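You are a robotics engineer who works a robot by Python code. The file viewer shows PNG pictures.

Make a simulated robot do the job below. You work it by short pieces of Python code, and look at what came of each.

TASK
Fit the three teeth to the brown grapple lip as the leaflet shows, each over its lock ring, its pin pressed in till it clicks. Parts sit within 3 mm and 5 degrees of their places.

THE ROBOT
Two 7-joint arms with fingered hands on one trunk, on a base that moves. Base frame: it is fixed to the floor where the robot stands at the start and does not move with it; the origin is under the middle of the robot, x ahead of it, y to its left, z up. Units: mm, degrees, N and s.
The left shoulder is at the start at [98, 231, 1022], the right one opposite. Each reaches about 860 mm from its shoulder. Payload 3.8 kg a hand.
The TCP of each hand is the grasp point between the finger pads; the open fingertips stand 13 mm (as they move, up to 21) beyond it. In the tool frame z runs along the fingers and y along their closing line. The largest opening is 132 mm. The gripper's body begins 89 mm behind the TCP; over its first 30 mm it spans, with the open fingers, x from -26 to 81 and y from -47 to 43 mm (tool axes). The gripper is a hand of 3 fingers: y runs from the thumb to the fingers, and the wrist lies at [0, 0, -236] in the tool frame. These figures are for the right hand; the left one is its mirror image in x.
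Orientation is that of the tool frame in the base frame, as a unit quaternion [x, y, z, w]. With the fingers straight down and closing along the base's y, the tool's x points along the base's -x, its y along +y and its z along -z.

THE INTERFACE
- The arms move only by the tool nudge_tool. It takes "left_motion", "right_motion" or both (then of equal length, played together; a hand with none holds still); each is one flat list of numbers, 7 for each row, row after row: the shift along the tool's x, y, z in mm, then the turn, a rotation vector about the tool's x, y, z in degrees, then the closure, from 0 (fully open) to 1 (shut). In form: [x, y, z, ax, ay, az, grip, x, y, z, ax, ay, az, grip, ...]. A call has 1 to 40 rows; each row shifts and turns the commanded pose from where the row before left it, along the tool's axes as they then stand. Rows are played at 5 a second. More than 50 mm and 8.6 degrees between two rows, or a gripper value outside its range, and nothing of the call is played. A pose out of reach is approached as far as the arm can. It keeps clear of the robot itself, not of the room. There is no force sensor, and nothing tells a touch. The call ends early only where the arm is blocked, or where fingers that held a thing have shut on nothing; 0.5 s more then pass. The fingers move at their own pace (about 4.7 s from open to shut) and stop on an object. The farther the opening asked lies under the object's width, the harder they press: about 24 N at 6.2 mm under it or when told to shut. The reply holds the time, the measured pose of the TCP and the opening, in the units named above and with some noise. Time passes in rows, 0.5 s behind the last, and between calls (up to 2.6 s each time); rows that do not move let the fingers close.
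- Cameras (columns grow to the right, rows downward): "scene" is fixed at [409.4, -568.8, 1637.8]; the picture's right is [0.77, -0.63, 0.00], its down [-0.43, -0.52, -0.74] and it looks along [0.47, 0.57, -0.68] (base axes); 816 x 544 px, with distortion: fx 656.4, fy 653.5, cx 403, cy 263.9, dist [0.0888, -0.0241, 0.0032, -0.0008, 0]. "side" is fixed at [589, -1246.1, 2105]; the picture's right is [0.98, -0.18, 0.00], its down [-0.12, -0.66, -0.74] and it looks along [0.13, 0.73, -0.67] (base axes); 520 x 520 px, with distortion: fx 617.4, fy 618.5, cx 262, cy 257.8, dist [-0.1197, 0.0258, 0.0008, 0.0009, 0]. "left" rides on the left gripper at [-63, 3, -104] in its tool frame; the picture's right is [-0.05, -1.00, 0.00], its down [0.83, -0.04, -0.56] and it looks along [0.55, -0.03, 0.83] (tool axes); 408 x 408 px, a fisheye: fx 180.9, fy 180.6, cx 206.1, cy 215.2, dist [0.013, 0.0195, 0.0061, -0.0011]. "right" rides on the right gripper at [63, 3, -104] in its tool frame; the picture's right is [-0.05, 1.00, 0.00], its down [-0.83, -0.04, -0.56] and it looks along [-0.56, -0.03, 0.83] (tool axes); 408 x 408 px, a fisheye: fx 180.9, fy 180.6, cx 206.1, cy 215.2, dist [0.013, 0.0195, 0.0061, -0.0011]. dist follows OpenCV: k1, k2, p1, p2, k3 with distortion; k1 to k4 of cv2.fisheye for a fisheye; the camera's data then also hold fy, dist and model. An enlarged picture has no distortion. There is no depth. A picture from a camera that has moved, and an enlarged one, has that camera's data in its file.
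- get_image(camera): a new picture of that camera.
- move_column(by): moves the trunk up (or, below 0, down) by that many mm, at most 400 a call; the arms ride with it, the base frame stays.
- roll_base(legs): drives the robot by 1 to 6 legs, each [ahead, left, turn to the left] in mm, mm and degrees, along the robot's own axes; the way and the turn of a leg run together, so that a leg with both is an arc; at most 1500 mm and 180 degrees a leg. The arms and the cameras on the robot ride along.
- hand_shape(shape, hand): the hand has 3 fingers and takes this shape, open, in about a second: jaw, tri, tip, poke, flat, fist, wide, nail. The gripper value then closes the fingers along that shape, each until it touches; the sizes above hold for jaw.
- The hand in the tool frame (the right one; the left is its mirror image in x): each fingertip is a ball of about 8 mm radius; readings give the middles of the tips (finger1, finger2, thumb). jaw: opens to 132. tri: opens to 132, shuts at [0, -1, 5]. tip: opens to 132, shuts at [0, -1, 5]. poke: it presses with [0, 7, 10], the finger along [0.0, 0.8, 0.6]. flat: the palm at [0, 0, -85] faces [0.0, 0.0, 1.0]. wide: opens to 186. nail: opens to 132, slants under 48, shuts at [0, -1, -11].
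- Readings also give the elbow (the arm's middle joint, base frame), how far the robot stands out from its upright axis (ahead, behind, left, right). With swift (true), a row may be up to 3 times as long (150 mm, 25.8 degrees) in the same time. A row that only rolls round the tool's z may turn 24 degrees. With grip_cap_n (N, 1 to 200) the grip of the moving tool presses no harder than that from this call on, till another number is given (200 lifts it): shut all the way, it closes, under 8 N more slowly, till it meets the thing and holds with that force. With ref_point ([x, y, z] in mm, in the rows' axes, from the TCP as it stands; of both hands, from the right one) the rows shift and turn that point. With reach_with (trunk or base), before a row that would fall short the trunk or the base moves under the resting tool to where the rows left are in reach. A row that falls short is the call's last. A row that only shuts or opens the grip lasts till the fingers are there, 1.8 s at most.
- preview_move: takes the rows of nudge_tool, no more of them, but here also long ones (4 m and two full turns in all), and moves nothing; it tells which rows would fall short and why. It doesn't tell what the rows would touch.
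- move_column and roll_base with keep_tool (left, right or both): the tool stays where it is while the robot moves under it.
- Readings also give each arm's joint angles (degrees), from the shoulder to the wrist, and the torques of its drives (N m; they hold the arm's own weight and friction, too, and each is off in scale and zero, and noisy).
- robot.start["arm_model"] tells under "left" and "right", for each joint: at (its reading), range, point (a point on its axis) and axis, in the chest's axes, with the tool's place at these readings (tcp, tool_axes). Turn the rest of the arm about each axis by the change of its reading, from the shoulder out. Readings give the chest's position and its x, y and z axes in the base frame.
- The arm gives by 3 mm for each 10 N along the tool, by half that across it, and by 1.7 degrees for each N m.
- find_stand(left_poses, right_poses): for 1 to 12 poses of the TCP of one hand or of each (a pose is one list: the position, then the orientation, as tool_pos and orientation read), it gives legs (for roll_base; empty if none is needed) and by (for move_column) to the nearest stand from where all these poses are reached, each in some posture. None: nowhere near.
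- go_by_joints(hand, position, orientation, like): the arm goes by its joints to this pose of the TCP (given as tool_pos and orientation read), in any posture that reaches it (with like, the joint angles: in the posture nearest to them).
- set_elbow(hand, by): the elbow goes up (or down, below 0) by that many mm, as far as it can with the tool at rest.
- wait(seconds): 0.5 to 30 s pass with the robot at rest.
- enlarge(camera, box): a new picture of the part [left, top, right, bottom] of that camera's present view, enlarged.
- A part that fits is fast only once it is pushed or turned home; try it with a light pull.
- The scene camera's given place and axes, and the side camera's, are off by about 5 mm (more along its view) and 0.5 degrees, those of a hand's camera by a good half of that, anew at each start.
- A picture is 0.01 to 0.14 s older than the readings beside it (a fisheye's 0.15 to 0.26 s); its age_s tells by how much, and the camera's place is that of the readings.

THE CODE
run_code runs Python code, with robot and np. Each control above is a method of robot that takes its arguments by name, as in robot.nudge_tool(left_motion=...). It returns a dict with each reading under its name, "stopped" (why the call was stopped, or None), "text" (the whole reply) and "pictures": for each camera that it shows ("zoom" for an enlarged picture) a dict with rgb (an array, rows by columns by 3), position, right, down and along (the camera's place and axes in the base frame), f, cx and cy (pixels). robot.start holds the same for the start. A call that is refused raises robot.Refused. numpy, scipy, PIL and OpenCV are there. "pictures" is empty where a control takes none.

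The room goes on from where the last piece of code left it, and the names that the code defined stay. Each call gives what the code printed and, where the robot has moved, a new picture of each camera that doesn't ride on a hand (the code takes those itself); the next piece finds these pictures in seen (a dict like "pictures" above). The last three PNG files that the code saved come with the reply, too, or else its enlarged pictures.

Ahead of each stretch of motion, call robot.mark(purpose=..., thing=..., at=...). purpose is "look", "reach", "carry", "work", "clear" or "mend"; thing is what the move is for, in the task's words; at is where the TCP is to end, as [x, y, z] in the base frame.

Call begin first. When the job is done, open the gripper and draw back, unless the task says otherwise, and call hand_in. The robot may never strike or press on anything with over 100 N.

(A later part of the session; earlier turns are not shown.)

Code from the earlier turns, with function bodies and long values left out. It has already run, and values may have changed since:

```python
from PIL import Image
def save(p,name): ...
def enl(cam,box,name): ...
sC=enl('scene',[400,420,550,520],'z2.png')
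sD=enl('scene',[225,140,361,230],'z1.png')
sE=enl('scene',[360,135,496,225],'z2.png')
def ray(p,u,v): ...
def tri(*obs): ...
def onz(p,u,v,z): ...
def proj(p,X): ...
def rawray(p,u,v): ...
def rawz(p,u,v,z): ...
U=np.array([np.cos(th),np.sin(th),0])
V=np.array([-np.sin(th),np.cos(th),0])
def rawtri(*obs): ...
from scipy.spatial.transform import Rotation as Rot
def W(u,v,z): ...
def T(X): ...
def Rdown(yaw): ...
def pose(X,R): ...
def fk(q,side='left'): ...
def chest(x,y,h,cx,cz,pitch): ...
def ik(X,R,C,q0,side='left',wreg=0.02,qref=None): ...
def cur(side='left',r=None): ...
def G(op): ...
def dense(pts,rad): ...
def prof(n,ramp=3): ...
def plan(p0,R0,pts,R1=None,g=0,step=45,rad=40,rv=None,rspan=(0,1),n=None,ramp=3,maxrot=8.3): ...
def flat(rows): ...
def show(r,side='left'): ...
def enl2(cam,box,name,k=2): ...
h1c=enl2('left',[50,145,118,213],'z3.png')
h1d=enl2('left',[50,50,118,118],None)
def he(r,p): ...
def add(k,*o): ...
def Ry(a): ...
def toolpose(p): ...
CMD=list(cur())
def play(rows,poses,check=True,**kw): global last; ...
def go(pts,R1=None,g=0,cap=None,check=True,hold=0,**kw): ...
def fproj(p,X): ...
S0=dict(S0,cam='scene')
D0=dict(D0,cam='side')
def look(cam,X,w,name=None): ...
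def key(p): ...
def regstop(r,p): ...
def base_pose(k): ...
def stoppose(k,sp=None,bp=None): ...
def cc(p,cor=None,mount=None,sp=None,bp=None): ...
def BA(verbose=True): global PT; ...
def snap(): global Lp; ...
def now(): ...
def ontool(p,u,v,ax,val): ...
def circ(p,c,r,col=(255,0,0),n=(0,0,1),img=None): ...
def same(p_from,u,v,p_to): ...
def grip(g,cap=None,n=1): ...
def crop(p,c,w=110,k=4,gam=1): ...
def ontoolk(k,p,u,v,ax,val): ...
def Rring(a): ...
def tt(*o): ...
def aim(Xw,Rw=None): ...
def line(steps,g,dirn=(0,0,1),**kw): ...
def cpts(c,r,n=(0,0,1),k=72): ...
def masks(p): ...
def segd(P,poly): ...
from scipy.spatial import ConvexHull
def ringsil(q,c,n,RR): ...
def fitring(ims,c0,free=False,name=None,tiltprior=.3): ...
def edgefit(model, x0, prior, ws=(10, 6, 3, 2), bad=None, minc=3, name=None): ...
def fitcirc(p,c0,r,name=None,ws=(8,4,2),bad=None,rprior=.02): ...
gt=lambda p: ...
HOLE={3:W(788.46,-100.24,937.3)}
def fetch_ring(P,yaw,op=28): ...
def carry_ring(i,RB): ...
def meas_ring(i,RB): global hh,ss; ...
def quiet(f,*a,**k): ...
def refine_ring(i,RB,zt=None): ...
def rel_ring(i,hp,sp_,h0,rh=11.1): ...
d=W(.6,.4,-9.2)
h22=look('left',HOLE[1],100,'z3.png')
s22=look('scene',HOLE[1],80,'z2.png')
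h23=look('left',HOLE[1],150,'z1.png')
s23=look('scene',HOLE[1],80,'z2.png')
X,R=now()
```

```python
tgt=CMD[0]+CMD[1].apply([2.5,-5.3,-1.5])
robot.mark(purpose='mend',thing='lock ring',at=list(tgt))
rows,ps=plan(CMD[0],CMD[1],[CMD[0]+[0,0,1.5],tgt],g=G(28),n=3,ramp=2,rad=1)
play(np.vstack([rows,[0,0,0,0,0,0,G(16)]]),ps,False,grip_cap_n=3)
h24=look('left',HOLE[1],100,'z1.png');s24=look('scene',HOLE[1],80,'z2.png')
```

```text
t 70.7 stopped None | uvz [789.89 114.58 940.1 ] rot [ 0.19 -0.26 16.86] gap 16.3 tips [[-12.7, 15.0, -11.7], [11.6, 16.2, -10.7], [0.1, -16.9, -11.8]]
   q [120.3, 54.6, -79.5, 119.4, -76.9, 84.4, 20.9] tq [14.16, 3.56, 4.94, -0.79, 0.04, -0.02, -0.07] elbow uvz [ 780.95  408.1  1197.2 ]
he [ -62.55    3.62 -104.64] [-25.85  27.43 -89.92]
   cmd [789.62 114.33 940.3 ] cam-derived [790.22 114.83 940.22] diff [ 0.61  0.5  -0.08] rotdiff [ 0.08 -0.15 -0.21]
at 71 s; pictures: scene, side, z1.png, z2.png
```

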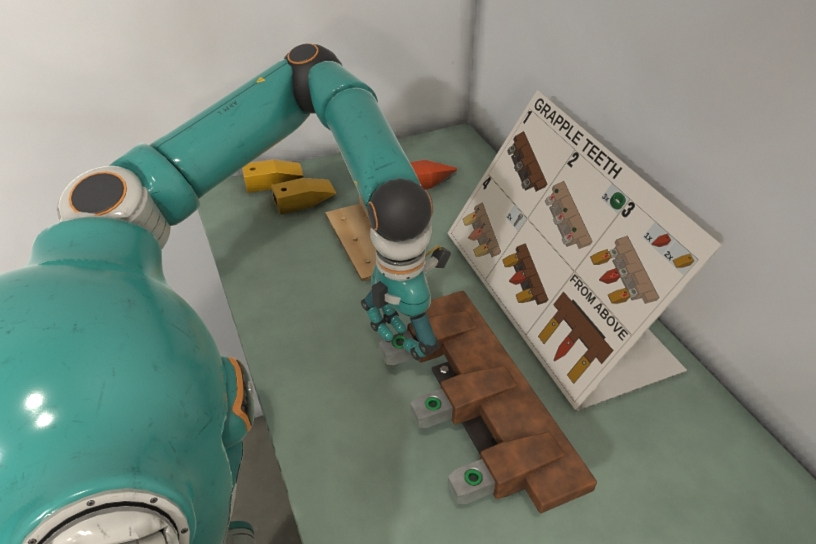

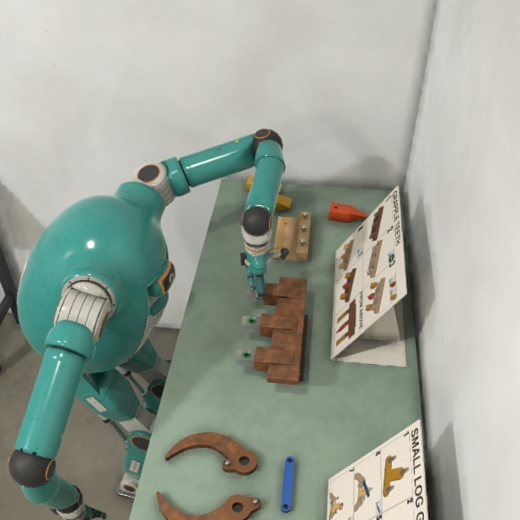

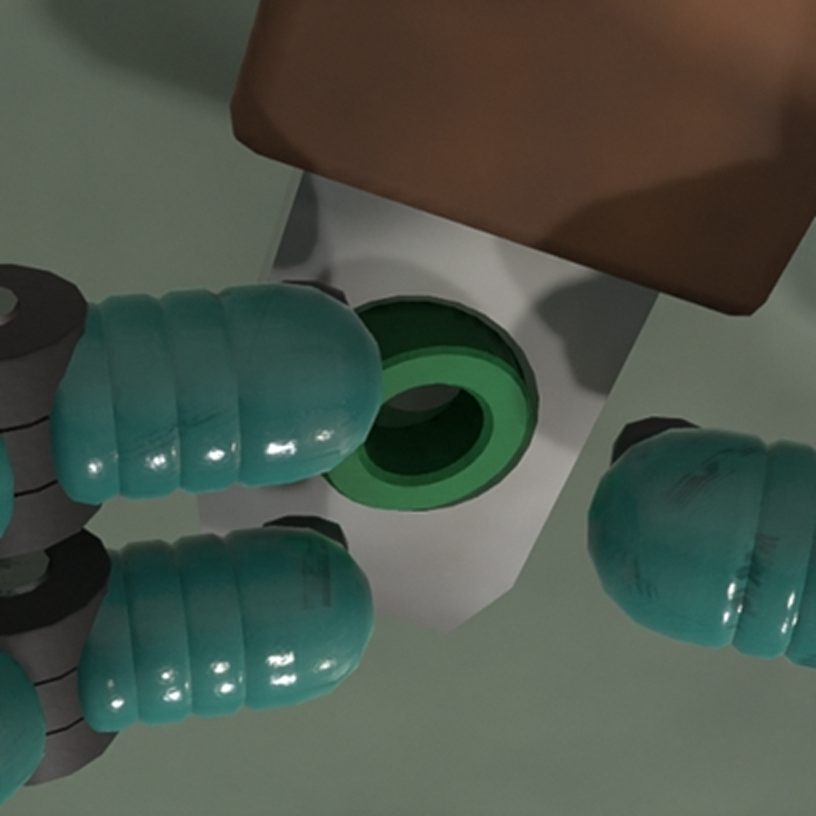

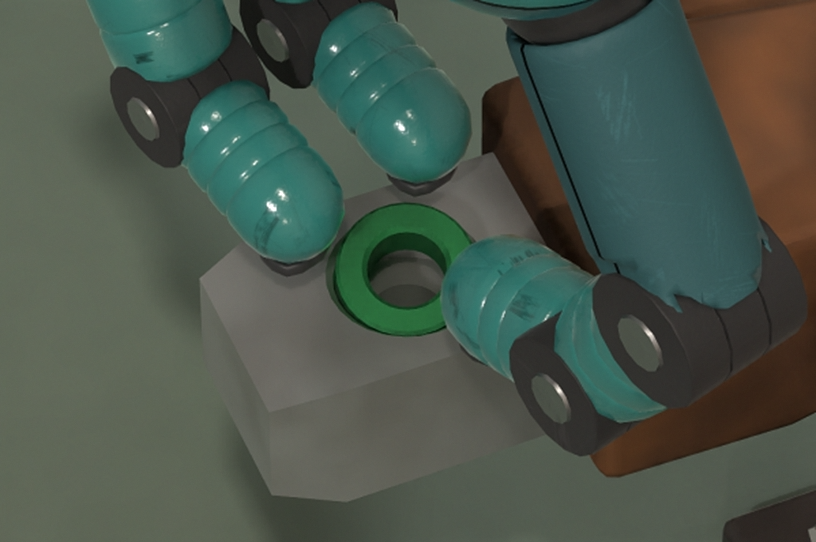

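```python
grip(G(9),cap=3)
h25=look('left',HOLE[1],100,'z1.png');s25=look('scene',HOLE[1],80,'z2.png')
```

```text
t 71.8 stopped None | uvz [789.89 114.58 940.1 ] rot [ 0.19 -0.26 16.86] gap 10.5 tips [[-12.4, 11.7, -11.2], [12.3, 11.8, -11.1], [0.5, -13.3, -12.5]]
   q [120.3, 54.6, -79.5, 119.4, -76.9, 84.4, 20.9] tq [14.12, 3.14, 4.99, -0.73, 0.04, -0.01, -0.03] elbow uvz [ 780.95  408.1  1197.2 ]
he [ -62.65    3.62 -104.64] [-25.85  27.43 -89.92]
   cmd [789.62 114.33 940.3 ] cam-derived [790.31 114.85 940.22] diff [ 0.69  0.52 -0.08] rotdiff [ 0.09 -0.16 -0.2 ]
at 72 s; pictures: scene, side, z1.png, z2.png
```

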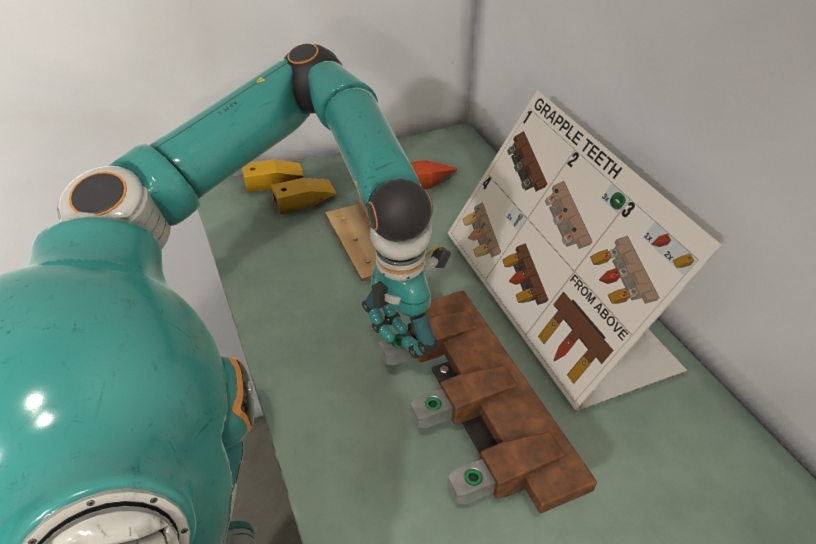

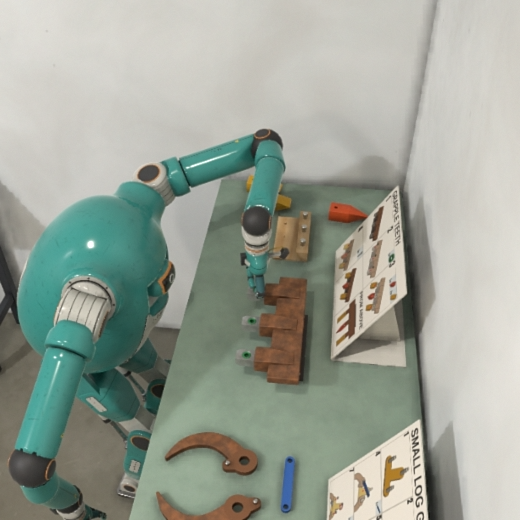

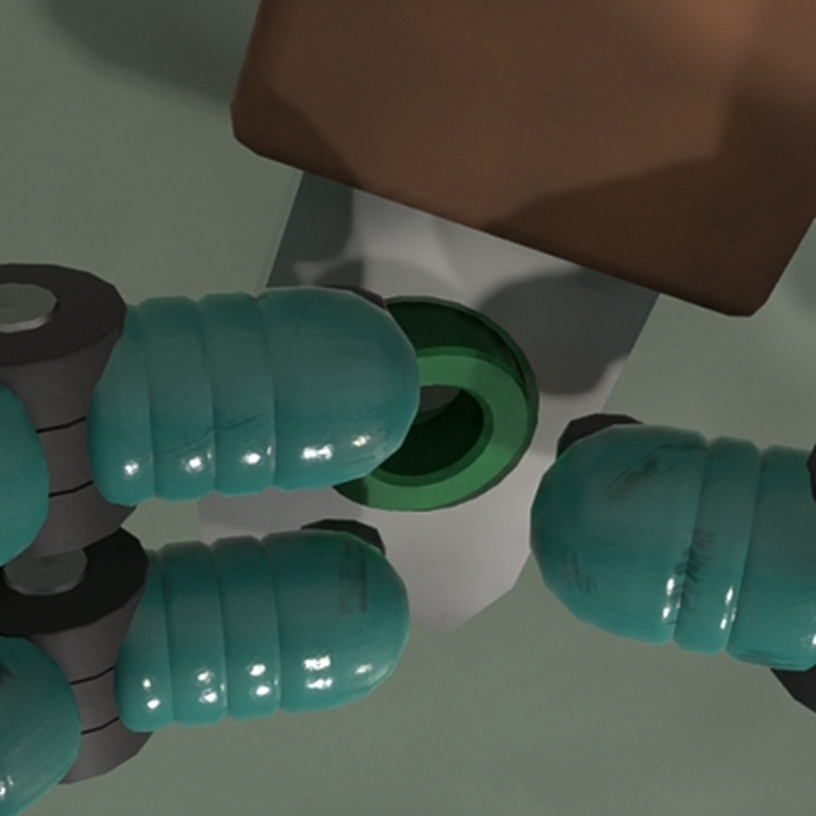

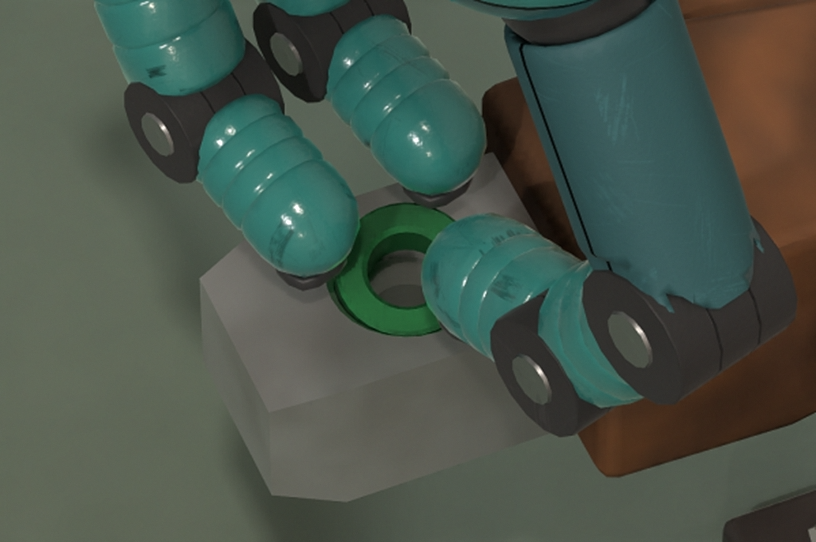

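```python
tgt=CMD[0]+W(-1.6,-.8,-1.7)
robot.mark(purpose='mend',thing='lock ring',at=list(tgt))
go([tgt],g=G(9),n=3,ramp=1,cap=5,check=False)
h26=look('left',HOLE[1],100,'z1.png');s26=look('scene',HOLE[1],80,'z2.png')
```

```text
t 72.8 stopped None | uvz [789.1  114.77 938.5 ] rot [ 0.19 -0.26 16.74] gap 8.6 tips [[-12.4, 11.7, -11.2], [12.2, 12.3, -10.1], [0.3, -12.8, -11.4]]
   q [120.1, 54.5, -79.6, 119.6, -77.1, 84.2, 21.2] tq [14.03, 3.18, 5.11, -0.82, 0.06, 0.0, -0.04] elbow uvz [ 780.67  412.6  1198.  ]
he [ -60.74    3.76 -104.54] [-25.86  27.44 -90.14]
   cmd [788.02 113.53 938.6 ] cam-derived [787.75 114.53 938.51] diff [-0.27  1.   -0.09] rotdiff [ 0.16 -0.16 -0.12]
at 73 s; pictures: scene, side, z1.png, z2.png
```

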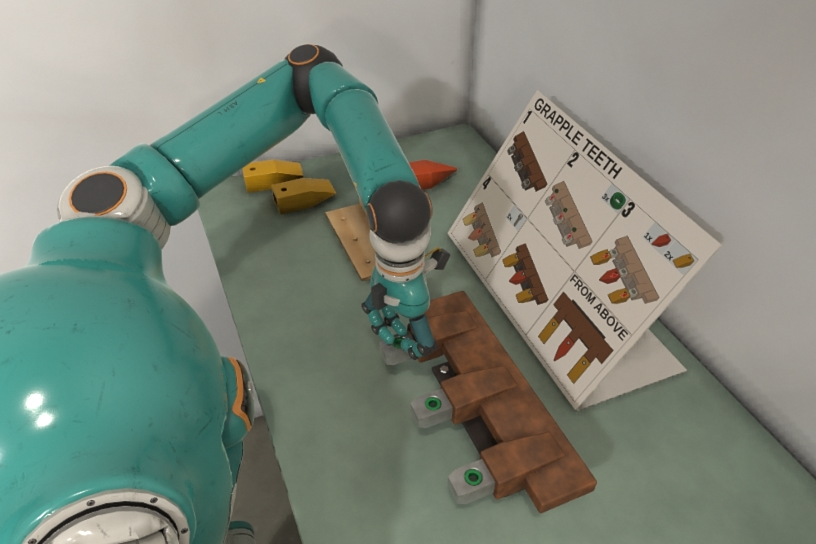

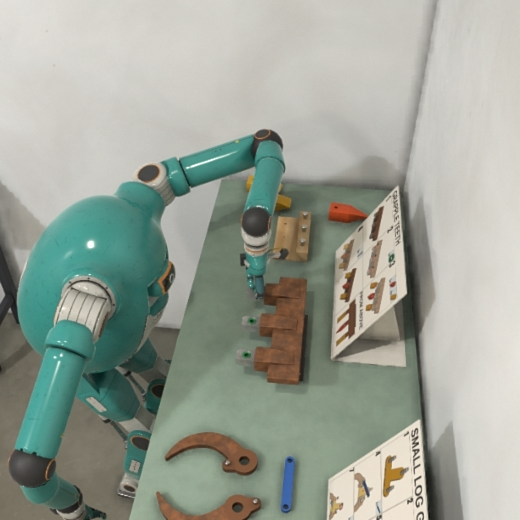

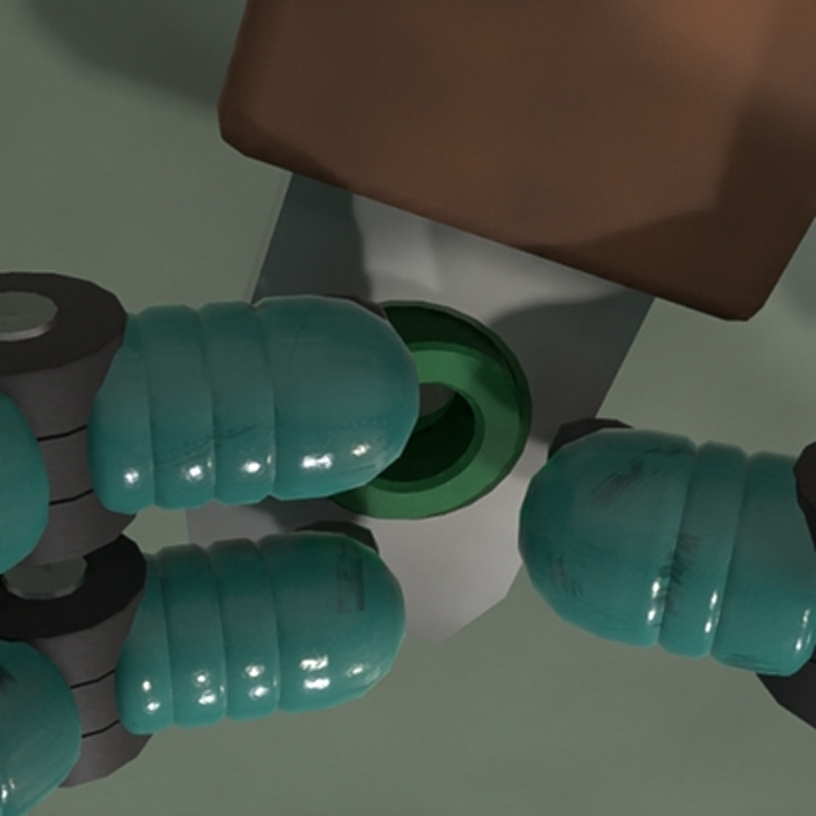

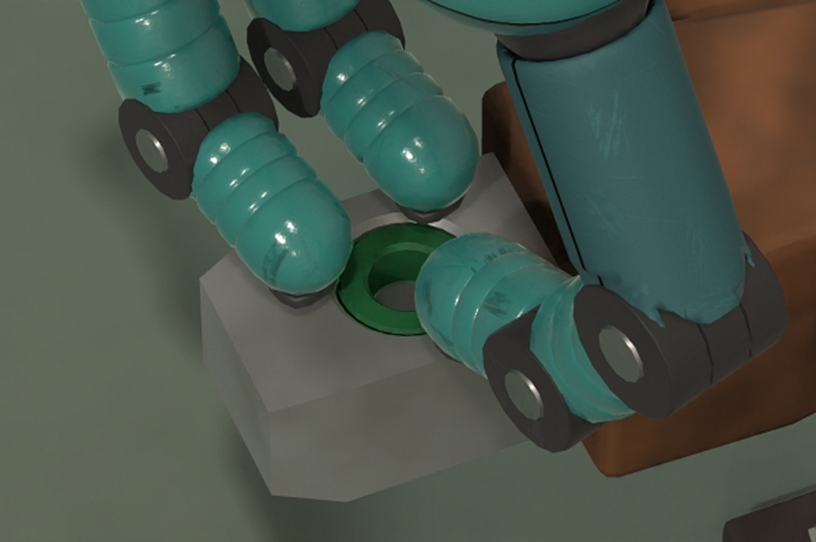

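```python
h26=look('left',HOLE[1],100,'z1.png');print(h26['age_s'],h26['position'],Lp['position'])
s26=look('scene',HOLE[1],80,'z2.png')
def tq(*o):
    x,e=tri(*[(cc(p),u,v) for p,u,v in o]);return T(x),e
for k in ('Y1hole','Y2hole','Rhole','trayBLb','blkBRb','n1b','n1c','n2b','n2c','n3b','n3c'): print(k,T(PT[k]))
zt=PT['Y2hole'][2]
print('Y2',[T(onz(cc(sD),u,v,zt)) for u,v in [(277,272),(314,352),(468,227),(505,306)]],T(onz(cc(sD),330,449,850.7)),[T(onz(cc(sD),u,v,872)) for u,v in [(618,236),(661,316)]])
print('Y1',[T(onz(cc(sD),u,v,zt)) for u,v in [(104,146),(118,223),(293,117),(309,194)]],T(onz(cc(sD),135,318,850.7)),[T(onz(cc(sD),u,v,872)) for u,v in [(448,139),(467,216)]])
print('R',[T(onz(cc(sE),u,v,zt)) for u,v in [(210,179),(247,257),(392,148),(432,224)]],T(onz(cc(sE),249,351,850.7)),[T(onz(cc(sE),u,v,871)) for u,v in [(580,203)]])
print('nose3 top',[T(onz(cc(sC),u,v,937.3)-HOLE[3]) for u,v in [(446,213),(516,338),(297,272),(365,397)]],'front',[T(onz(cc(sC),u,v,934.6)-HOLE[3]) for u,v in [(261,309),(315,412)]])
def onv(p,u,v,val,ax=V):
    o,d=ray(cc(p),u,v);return o+d*(val-o@ax)/(d@ax)
v3=HOLE[3]@V
print('side',[T(onv(sC,u,v,v3-15.8)-HOLE[3]) for u,v in [(516,338),(507,396),(365,397),(360,456)]],[T(onv(sC,u,v,v3-12.9)-HOLE[3]) for u,v in [(315,412),(311,454)]])
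```

```text
0.192 [ 849.7 -109.  1043.3] [ 849.7 -109.  1043.3]
Y1hole [712.84 690.17 890.03]
Y2hole [750.85 599.27 890.03]
Rhole [995.22 569.06 890.03]
trayBLb [811.03 341.31 850.41]
blkBRb [915.7  340.76 851.26]
n1b [763.11 107.12 934.48]
n1c [808.87 103.95 937.31]
n2b [762.99  -2.84 934.49]
n2c [808.41  -5.87 937.33]
n3b [ 762.36 -113.17  934.45]
n3c [ 808.01 -116.26  937.33]
Y2 [array([732.16, 622.88, 890.03]), array([731.82, 576.4 , 890.03]), array([796.26, 622.55, 890.03]), array([794.47, 575.95, 890.03])] [731.96 576.86 850.7 ] [array([846.66, 623.02, 872.  ]), array([845.36, 574.77, 872.  ])]
Y1 [array([697.18, 716.36, 890.03]), array([691.18, 670.26, 890.03]), array([760.29, 708.15, 890.03]), array([753.26, 661.57, 890.03])] [690.7 671.5 850.7] [array([810.88, 701.1 , 872.  ]), array([803.53, 654.2 , 872.  ])]
R [array([979.07, 593.34, 890.03]), array([972.82, 546.88, 890.03]), array([1043.05,  586.03,  890.03]), array([1036.52,  539.94,  890.03])] [973.93 548.12 850.7 ] [array([1100.44,  555.92,  871.  ])]
nose3 top [array([20.22, 15.95,  0.  ]), array([ 19.82, -16.12,   0.  ]), array([-15.99,  16.04,   0.  ]), array([-15.78, -15.46,   0.  ])] front [array([-26.15,  12.58,  -2.7 ]), array([-26.13, -13.11,  -2.7 ])]
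side [array([ 20.07, -15.8 ,  -0.72]), array([ 20.47, -15.8 , -25.61]), array([-16.01, -15.8 ,   0.75]), array([-15.36, -15.8 , -24.97])] [array([-25.99, -12.9 ,  -3.17]), array([-25.84, -12.9 , -21.27])]
at 73 s; pictures: z1.png, z2.png
```

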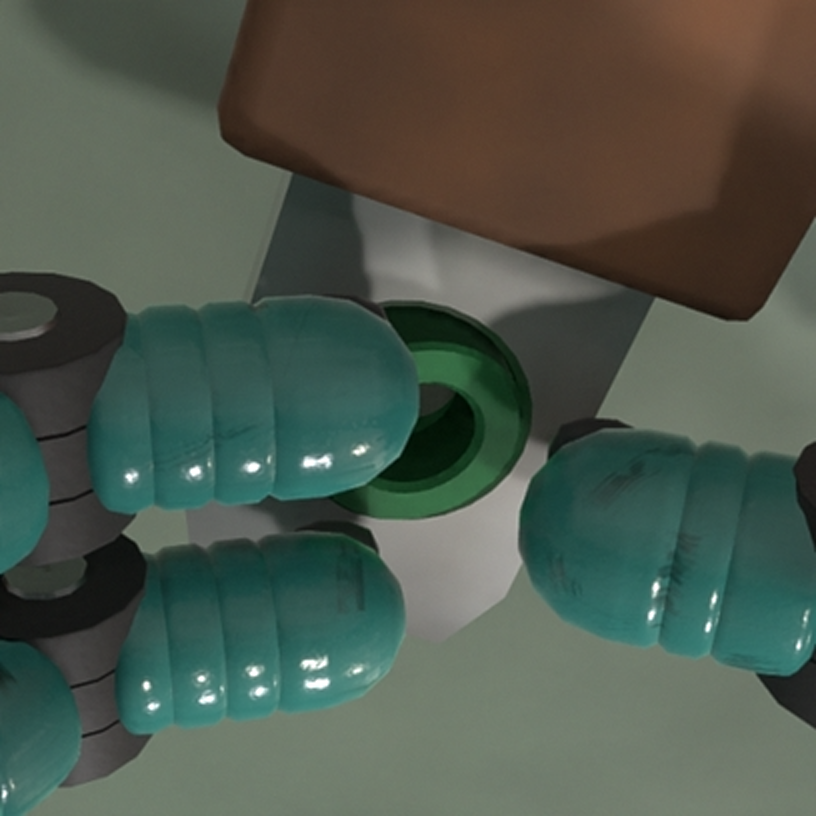

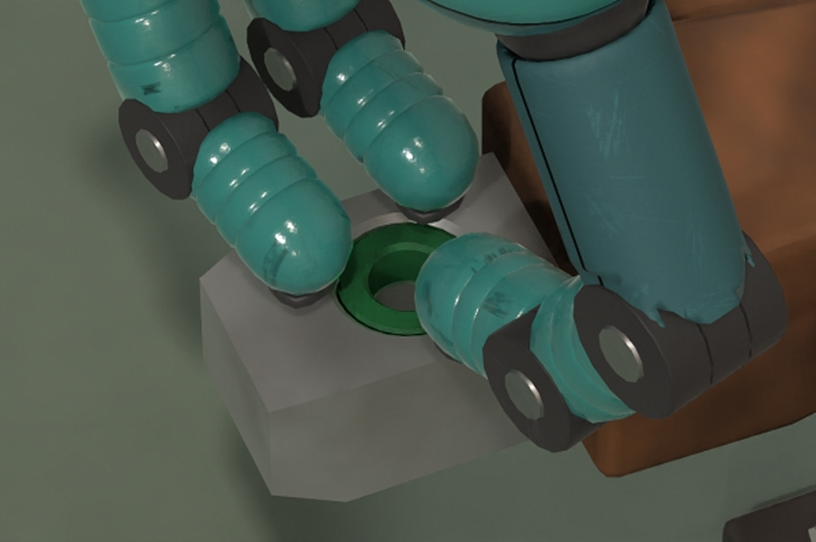

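```python
tgt=CMD[0]+W(0,8,55)
robot.mark(purpose='clear',thing='lock ring',at=list(tgt))
go([CMD[0]+[0,0,25],tgt],g=G(40),step=25,ramp=2,rad=15,cap=200)
robot.mark(purpose='reach',thing='yellow tooth',at=list(W(784,599.3,875)))
last=robot.hand_shape(shape='jaw',hand='left');show(last);snap()
h27=look('left',HOLE[1],100,'z1.png');s27=look('scene',HOLE[2],270,'z2.png')
for n,(p,u,v,z) in dict(c1=(S0,191,186,850.5),c2=(S0,470,124,850.5),c1d=(D0,222,180,850.5),floorwall=(S0,75,481,0),floorwall2=(S0,258,417,0),fw3=(D0,178,329,0),fw4=(D0,40,317,0)).items(): print(n,T(rawz(cc(p),u,v,z)))
print(T(onz(cc(sD),0,233,850.5)),T(onz(cc(sD),815,44,850.5)),T(onz(cc(h1c),0,78,850.5)),T(onz(cc(h1c),410,770,850.5)),T(onz(cc(h1d),483,815,850.5)))
```

```text
t 74.2 stopped None | uvz [788.84 122.4  993.6 ] rot [ 0.08 -0.24 16.86] gap 39.1 tips [[-11.7, 28.5, -9.6], [11.5, 28.1, -9.8], [0.4, -29.4, -11.9]]
   q [124.4, 57.2, -75.2, 117.8, -70.3, 89.4, 18.8] tq [13.88, 2.5, 5.1, -1.59, 0.13, 0.09, -0.09] elbow uvz [ 768.75  418.37 1223.2 ]
he [ -62.76    4.31 -104.74] [-25.79  27.4  -90.03]
   cmd [788.02 121.53 993.6 ] cam-derived [789.34 123.31 993.74] diff [1.32 1.77 0.14] rotdiff [-0.   -0.23 -0.11]
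t 75.1 stopped None | uvz [788.74 122.37 993.9 ] rot [ 0.19 -0.26 16.86] gap 131.5 tips [[-12.2, 73.2, 5.6], [11.7, 73.1, 5.9], [-0.1, -73.1, 4.9]]
   q [124.4, 57.2, -75.2, 117.8, -70.2, 89.4, 18.8] tq [13.78, 2.7, 4.95, -1.31, 0.04, 0.0, -0.04] elbow uvz [ 768.75  418.37 1223.2 ]
he [ -62.86    4.52 -104.63] [-25.75  27.47 -89.99]
c1 [592.6  738.17 850.5 ]
c2 [1224.03  732.2   850.5 ]
c1d [595.69 732.28 850.5 ]
floorwall [120.08 762.92  -0.  ]
floorwall2 [606.84 761.3    0.  ]
fw3 [358.48 759.14   0.  ]
fw4 [-297.85  753.78    0.  ]
[659.4  738.62 850.5 ] [959.49 739.06 850.5 ] [897.14 739.78 850.5 ] [623.56 738.05 850.5 ] [910.12 740.06 850.5 ]
at 75 s; pictures: scene, side, z1.png, z2.png
```

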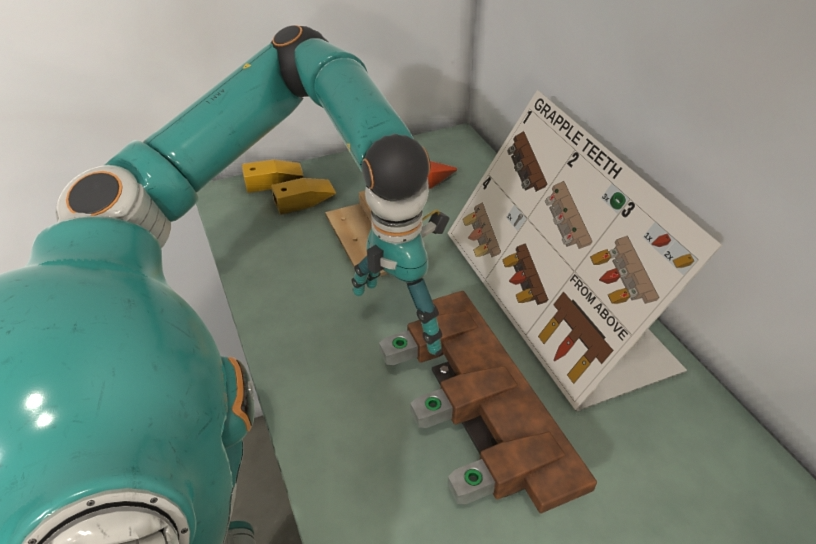

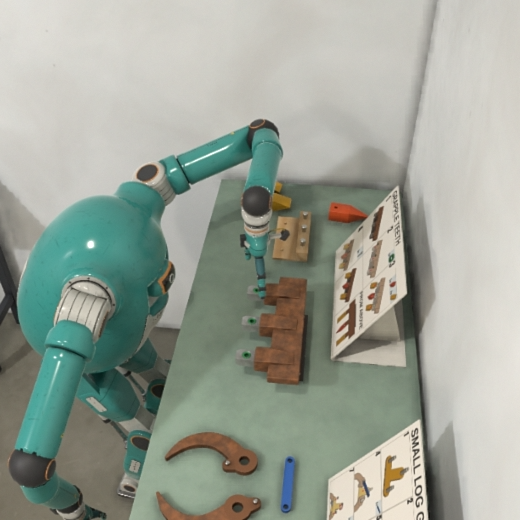

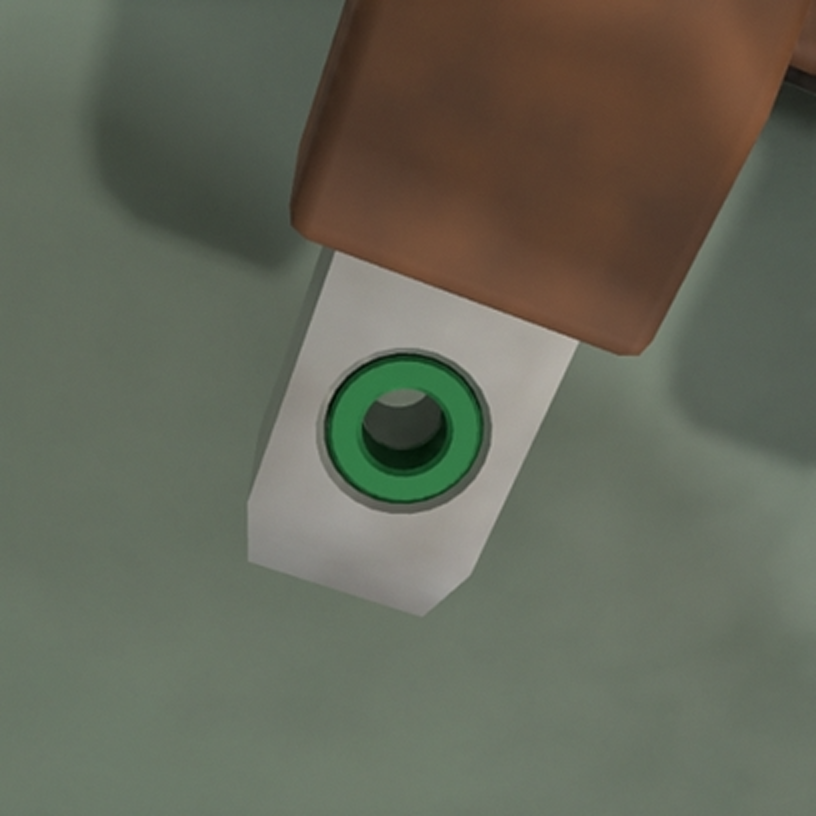

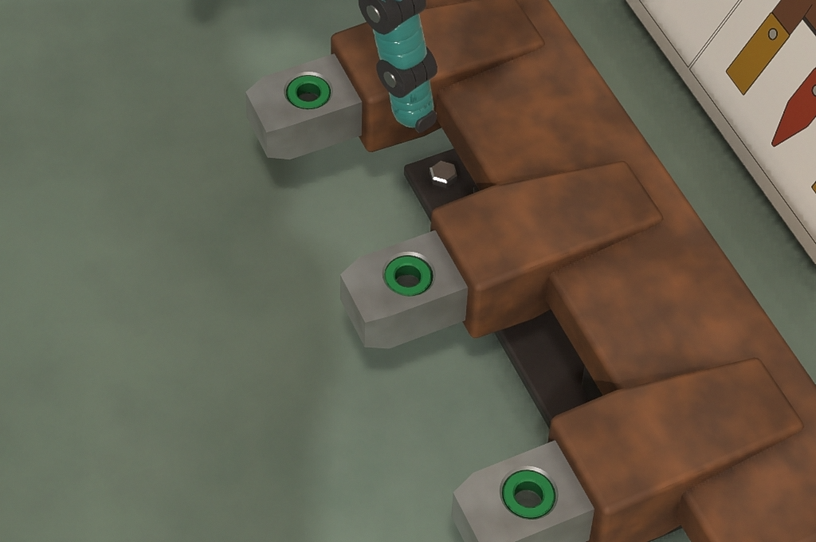

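```python
TEETH={'Y2':(W(732.0,599.5,870.3),-.4),'Y1':(W(694.2,693.1,870.3),-7.7),'R':(W(976.2,570.6,870.3),-6.4)}
def hd(a): return U*np.cos(np.radians(a))+V*np.sin(np.radians(a))
def plan2(pts,rv,g,n,rad,rspan,tail=0):
    # rotation timed by rows, translation eased with a slow last stretch
    P,s=dense([CMD[0]]+list(pts),rad);w=np.array([min(1,(i+.7)/3,(n-i-.3)/(3+tail)) for i in range(n)]);fs=np.cumsum(w)/w.sum()
    i0=int(np.searchsorted(fs,rspan[0]));i1=min(n,int(np.searchsorted(fs,rspan[1]))+1);fr=np.r_[np.zeros(i0),prof(i1-i0,2),np.ones(n-i1)]
    rows=[];poses=[];p,R=CMD
    for f,a_ in zip(fs,fr):
        q=np.array([np.interp(f*s[-1],s,P[:,j]) for j in range(3)]);Rn=rv(a_) if callable(rv) else Rot.from_rotvec(np.array(rv)*a_)*CMD[1]
        rows.append([*R.inv().apply(q-p),*np.degrees((R.inv()*Rn).as_rotvec()),g(f) if callable(g) else g]);p,R=q,Rn;poses.append((p,R))
    return np.array(rows),poses
def swing(pts,R1,yawdeg,g,rad,rspan,tail=2,step=44,hold=0,cap=None,dry=False):
    R0=CMD[1];rest=((Rot.from_euler('z',yawdeg,degrees=True)*R0).inv()*R1).as_rotvec()
    rv=lambda a:Rot.from_euler('z',yawdeg*a,degrees=True)*R0*Rot.from_rotvec(rest*a)
    for n in range(6,60):
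        rows,poses=plan2(pts,rv,g,n,rad,rspan,tail)
        if np.linalg.norm(rows[:,:3],axis=1).max()<=step and np.linalg.norm(rows[:,3:6],axis=1).max()<=8.5: break
    if hold: rows=np.vstack([rows]+[[0,0,0,0,0,0,rows[-1,6]]]*hold)
    print('rows',len(rows))
    if dry: return rows,poses
    play(rows,poses,True,**({'grip_cap_n':cap} if cap else {}))
F0,a=TEETH['Y2'];Xw=F0+hd(a)*52;Xw[2]=877.5;p0=CMD[0]
robot.mark(purpose='reach',thing='yellow tooth',at=list(Xw))
swing([[Xw[0],Xw[1],975],Xw],Ry(180+a),163,G(60),[60],(0,.87),hold=1)
h28=look('left',F0+hd(a)*45+[0,0,10],250,'z1.png');s28=look('scene',Xw+[0,0,15],150,'z2.png');d28=look('side',Xw+[0,0,15],80,'z3.png')
```

```text
rows 27
t 80.6 stopped None | uvz [784.84 599.59 877.8 ] rot [ -0.36   0.05 179.49] gap 60.1 tips [[-11.3, 38.2, 4.8], [12.6, 38.0, 4.8], [-0.1, -39.3, 4.4]]
   q [105.0, 120.0, -99.3, 107.0, -77.0, 71.4, 99.3] tq [4.37, 3.11, 5.09, -0.67, 0.04, -0.06, -0.04] elbow uvz [ 498.99  619.49 1204.4 ]
he [ -63.48    3.27 -105.35] [-25.86  27.27 -90.05]
   cmd [784.   599.14 877.5 ] cam-derived [783.38 599.71 878.48] diff [-0.61  0.57  0.98] rotdiff [-0.03 -0.2  -0.1 ]
at 81 s; pictures: scene, side, z1.png, z2.png, z3.png
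```

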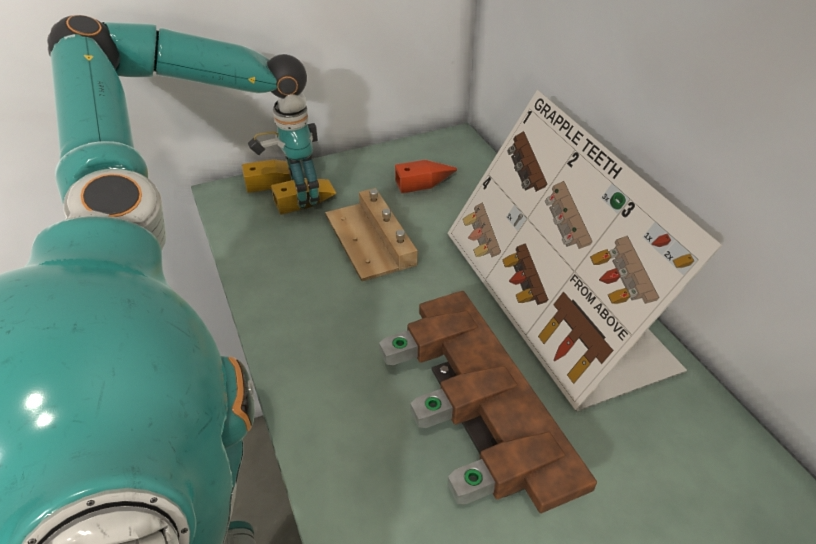

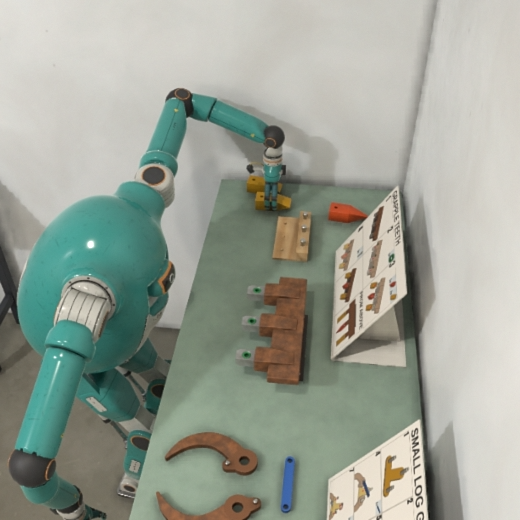

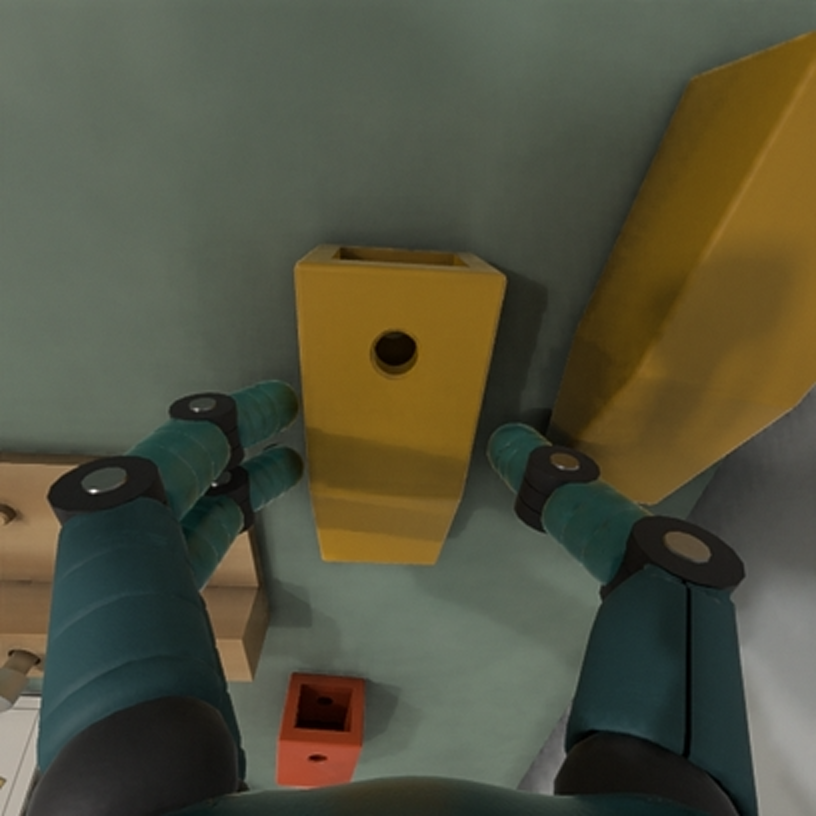

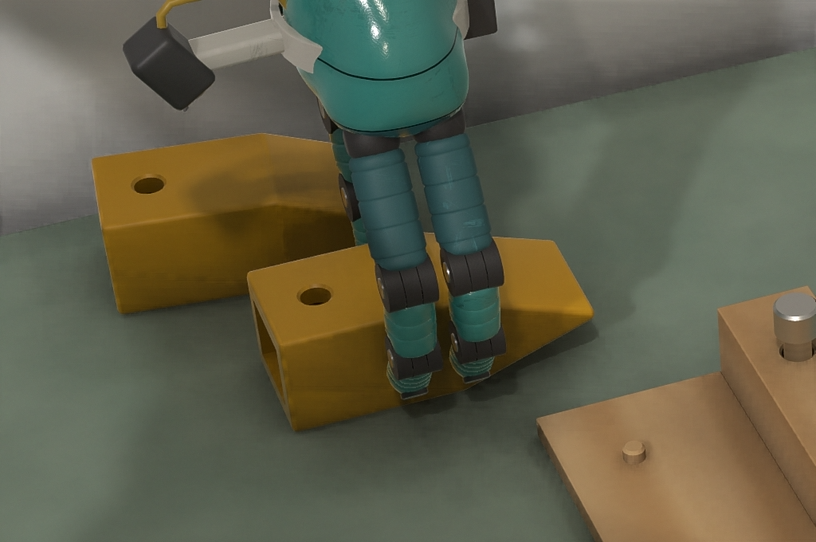

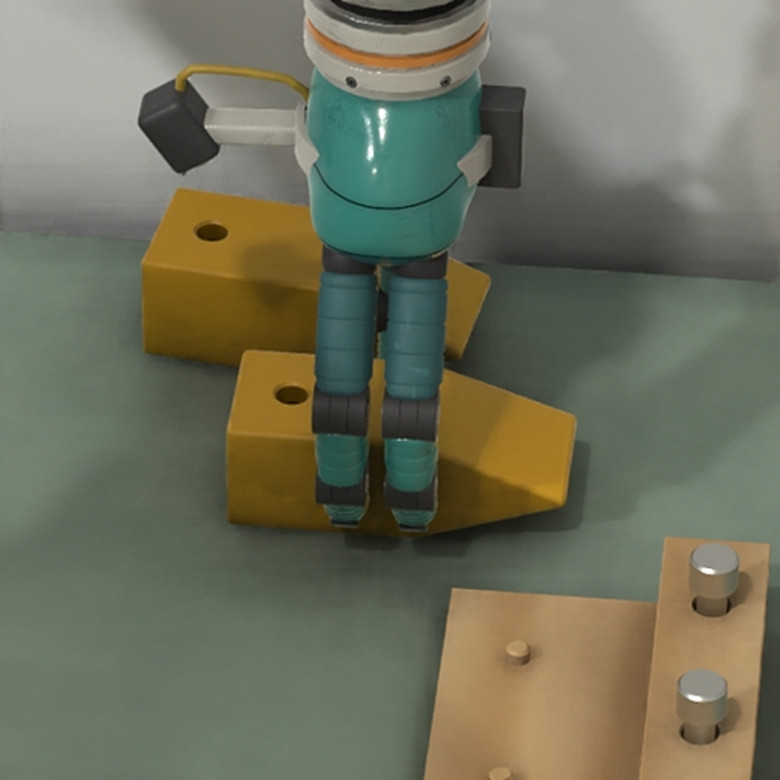

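```python
grip(1,cap=200)
DIM={'Y':np.array([23.5,19.8,63.5,114.5,23.5,2.5]),'R':np.array([23.5,19.8,63.5,125.,2.8,2.8])};RND=1.5;HOLEA=[19.0,6.0]
def tverts(d):
    w,h,l,L,w2,h2=d;r=RND;v=[]
    for x,a,b in ((r,w-r,h-r),(l,w-r,h-r),(L-r,w2-r,max(h2-r,.2))):
        v+=[[x,a,b],[x,-a,b],[x,-a,-b],[x,a,-b]]
    return np.array(v)
def tpose(P0,R0,x): return P0+x[:3],Rot.from_rotvec(np.radians(x[3:6]))*R0
def siledges(q,P,R,d):
    v=proj(q,P+R.apply(tverts(d)));h=ConvexHull(v).vertices;return list(zip(h,np.roll(h,-1)))
def toothlines(p,q,P,R,d,E,hole=True,ha=None):
    v=P+R.apply(tverts(d));cen=v.mean(0);out=[];v0=tverts(DIM['Y'])
    for i,j in E:
        n=np.cross(v[j]-v[i],v[i]-q['position']);n/=np.linalg.norm(n)
        if n@(v[i]-cen)<0:n=-n
        L=np.linalg.norm(v0[j]-v0[i])
        if L<8 or (i>7 and j>7 and d[4]<8): continue
        t=np.linspace(.06,.94,int(L/2))[:,None];out.append((p,proj(q,v[i]+t*(v[j]-v[i])+n*RND)))
    if hole:
        ha=HOLEA if ha is None else ha;out.append((p,proj(q,P+R.apply(cpts(np.array([ha[0],0,d[1]]),ha[1],k=36)))))
    return out
def fbad(p):
    im=p['rgb'].astype(float)+1;mx=im.max(-1);mn=im.min(-1)
    return masks(p)[1]|((mx<75)&(mx-mn<.16*mx))
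def Rt(a): return Rot.from_euler('z',-16.4+a,degrees=True)
def fitdims(nm,ims,name):
    P0,a=TEETH[nm];R0=Rt(a);d0=DIM[nm[0]];qs=[cc(p) for p in ims];Es=[siledges(q,P0,R0,d0) for q in qs]
    def model(x):
        P,R=tpose(P0,R0,x);d=d0+x[6:12];out=[]
        for i,(p,q,E) in enumerate(zip(ims,qs,Es)):
            q=dict(q);q['position']=q['position']+x[14+3*i:17+3*i];out+=toothlines(p,q,P,R,d,E,True,np.array(HOLEA)+x[12:14])
        return out
    pr=np.r_[3,3,3,.05,.05,2,[1,1,2,2,1,1],1,.5,np.concatenate([[1.5]*3 if p['cam']=='left' else [.01]*3 if p['cam']=='scene' else [.3]*3 for p in ims])]
    x=edgefit(model,np.zeros(len(pr)),pr,(10,6,3,2),fbad,name=name);P,R=tpose(P0,R0,x)
    print(nm,T(P),(R*Rt(0).inv()).as_rotvec(degrees=True),'dims',d0+x[6:12],'hole',np.array(HOLEA)+x[12:14],[T(x[14+3*i:17+3*i]) for i in range(len(ims))]);return P,R,d0+x[6:12],x
_=fitdims('Y2',[sD,h28,d28,h1c],'z1.png')
```

```text
t 82.0 stopped None | uvz [784.64 599.22 877.6 ] rot [ -0.33   0.23 179.49] gap 43.2 tips [[-12.4, 31.1, 5.0], [12.2, 31.4, 5.1], [-0.6, -27.6, 4.1]]
   q [105.0, 120.0, -99.3, 107.1, -76.9, 71.3, 99.3] tq [4.42, 3.09, 5.29, -1.78, -0.19, 0.07, -0.08] elbow uvz [ 498.99  619.49 1204.4 ]
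he [ -63.38    3.35 -105.37] [-25.83  27.31 -90.04]
   cmd [784.   599.14 877.5 ] cam-derived [783.33 599.31 878.29] diff [-0.67  0.18  0.79] rotdiff [-0.11 -0.2  -0.1 ]
edgefit n 635 med 0.31
Y2 [731.43 601.5  869.36] [ 0.01 -0.33 -0.75] dims [ 25.03  19.01  64.28 115.18  24.91   1.7 ] hole [19.51  5.41] [array([-0., -0., -0.]), array([-2.6 ,  3.32,  6.35]), array([ 0.17,  0.02, -0.09]), array([ 0.72, -0.43,  1.74])]
at 82 s; pictures: scene, side
```

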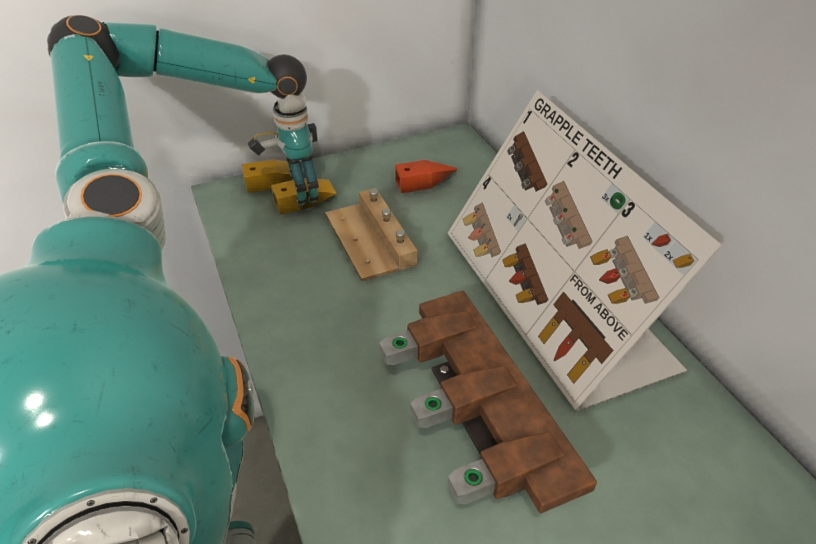

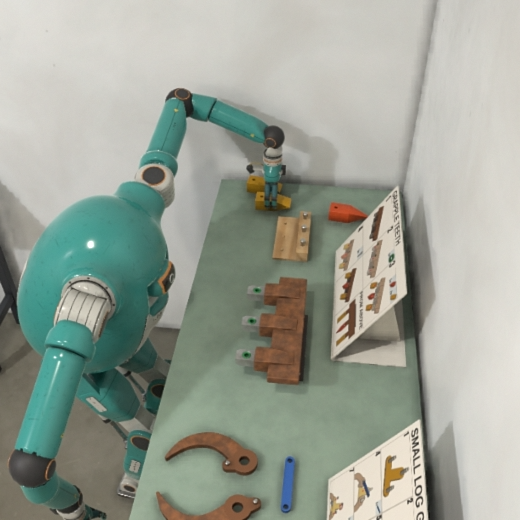

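```python
def grid(name,cols=2):
    im=np.array(Image.open(name));Wd=im.shape[1];h=(Wd+1)//2
    h=1632 if Wd>1700 else Wd
    if Wd>h: im=np.vstack([im[:,:h],np.pad(im[:,h:2*h],((0,0),(0,max(0,2*h-Wd)),(0,0)))])
    save(im,name)
grid('z1.png')
```

```text
at 82 s; pictures: z1.png
```

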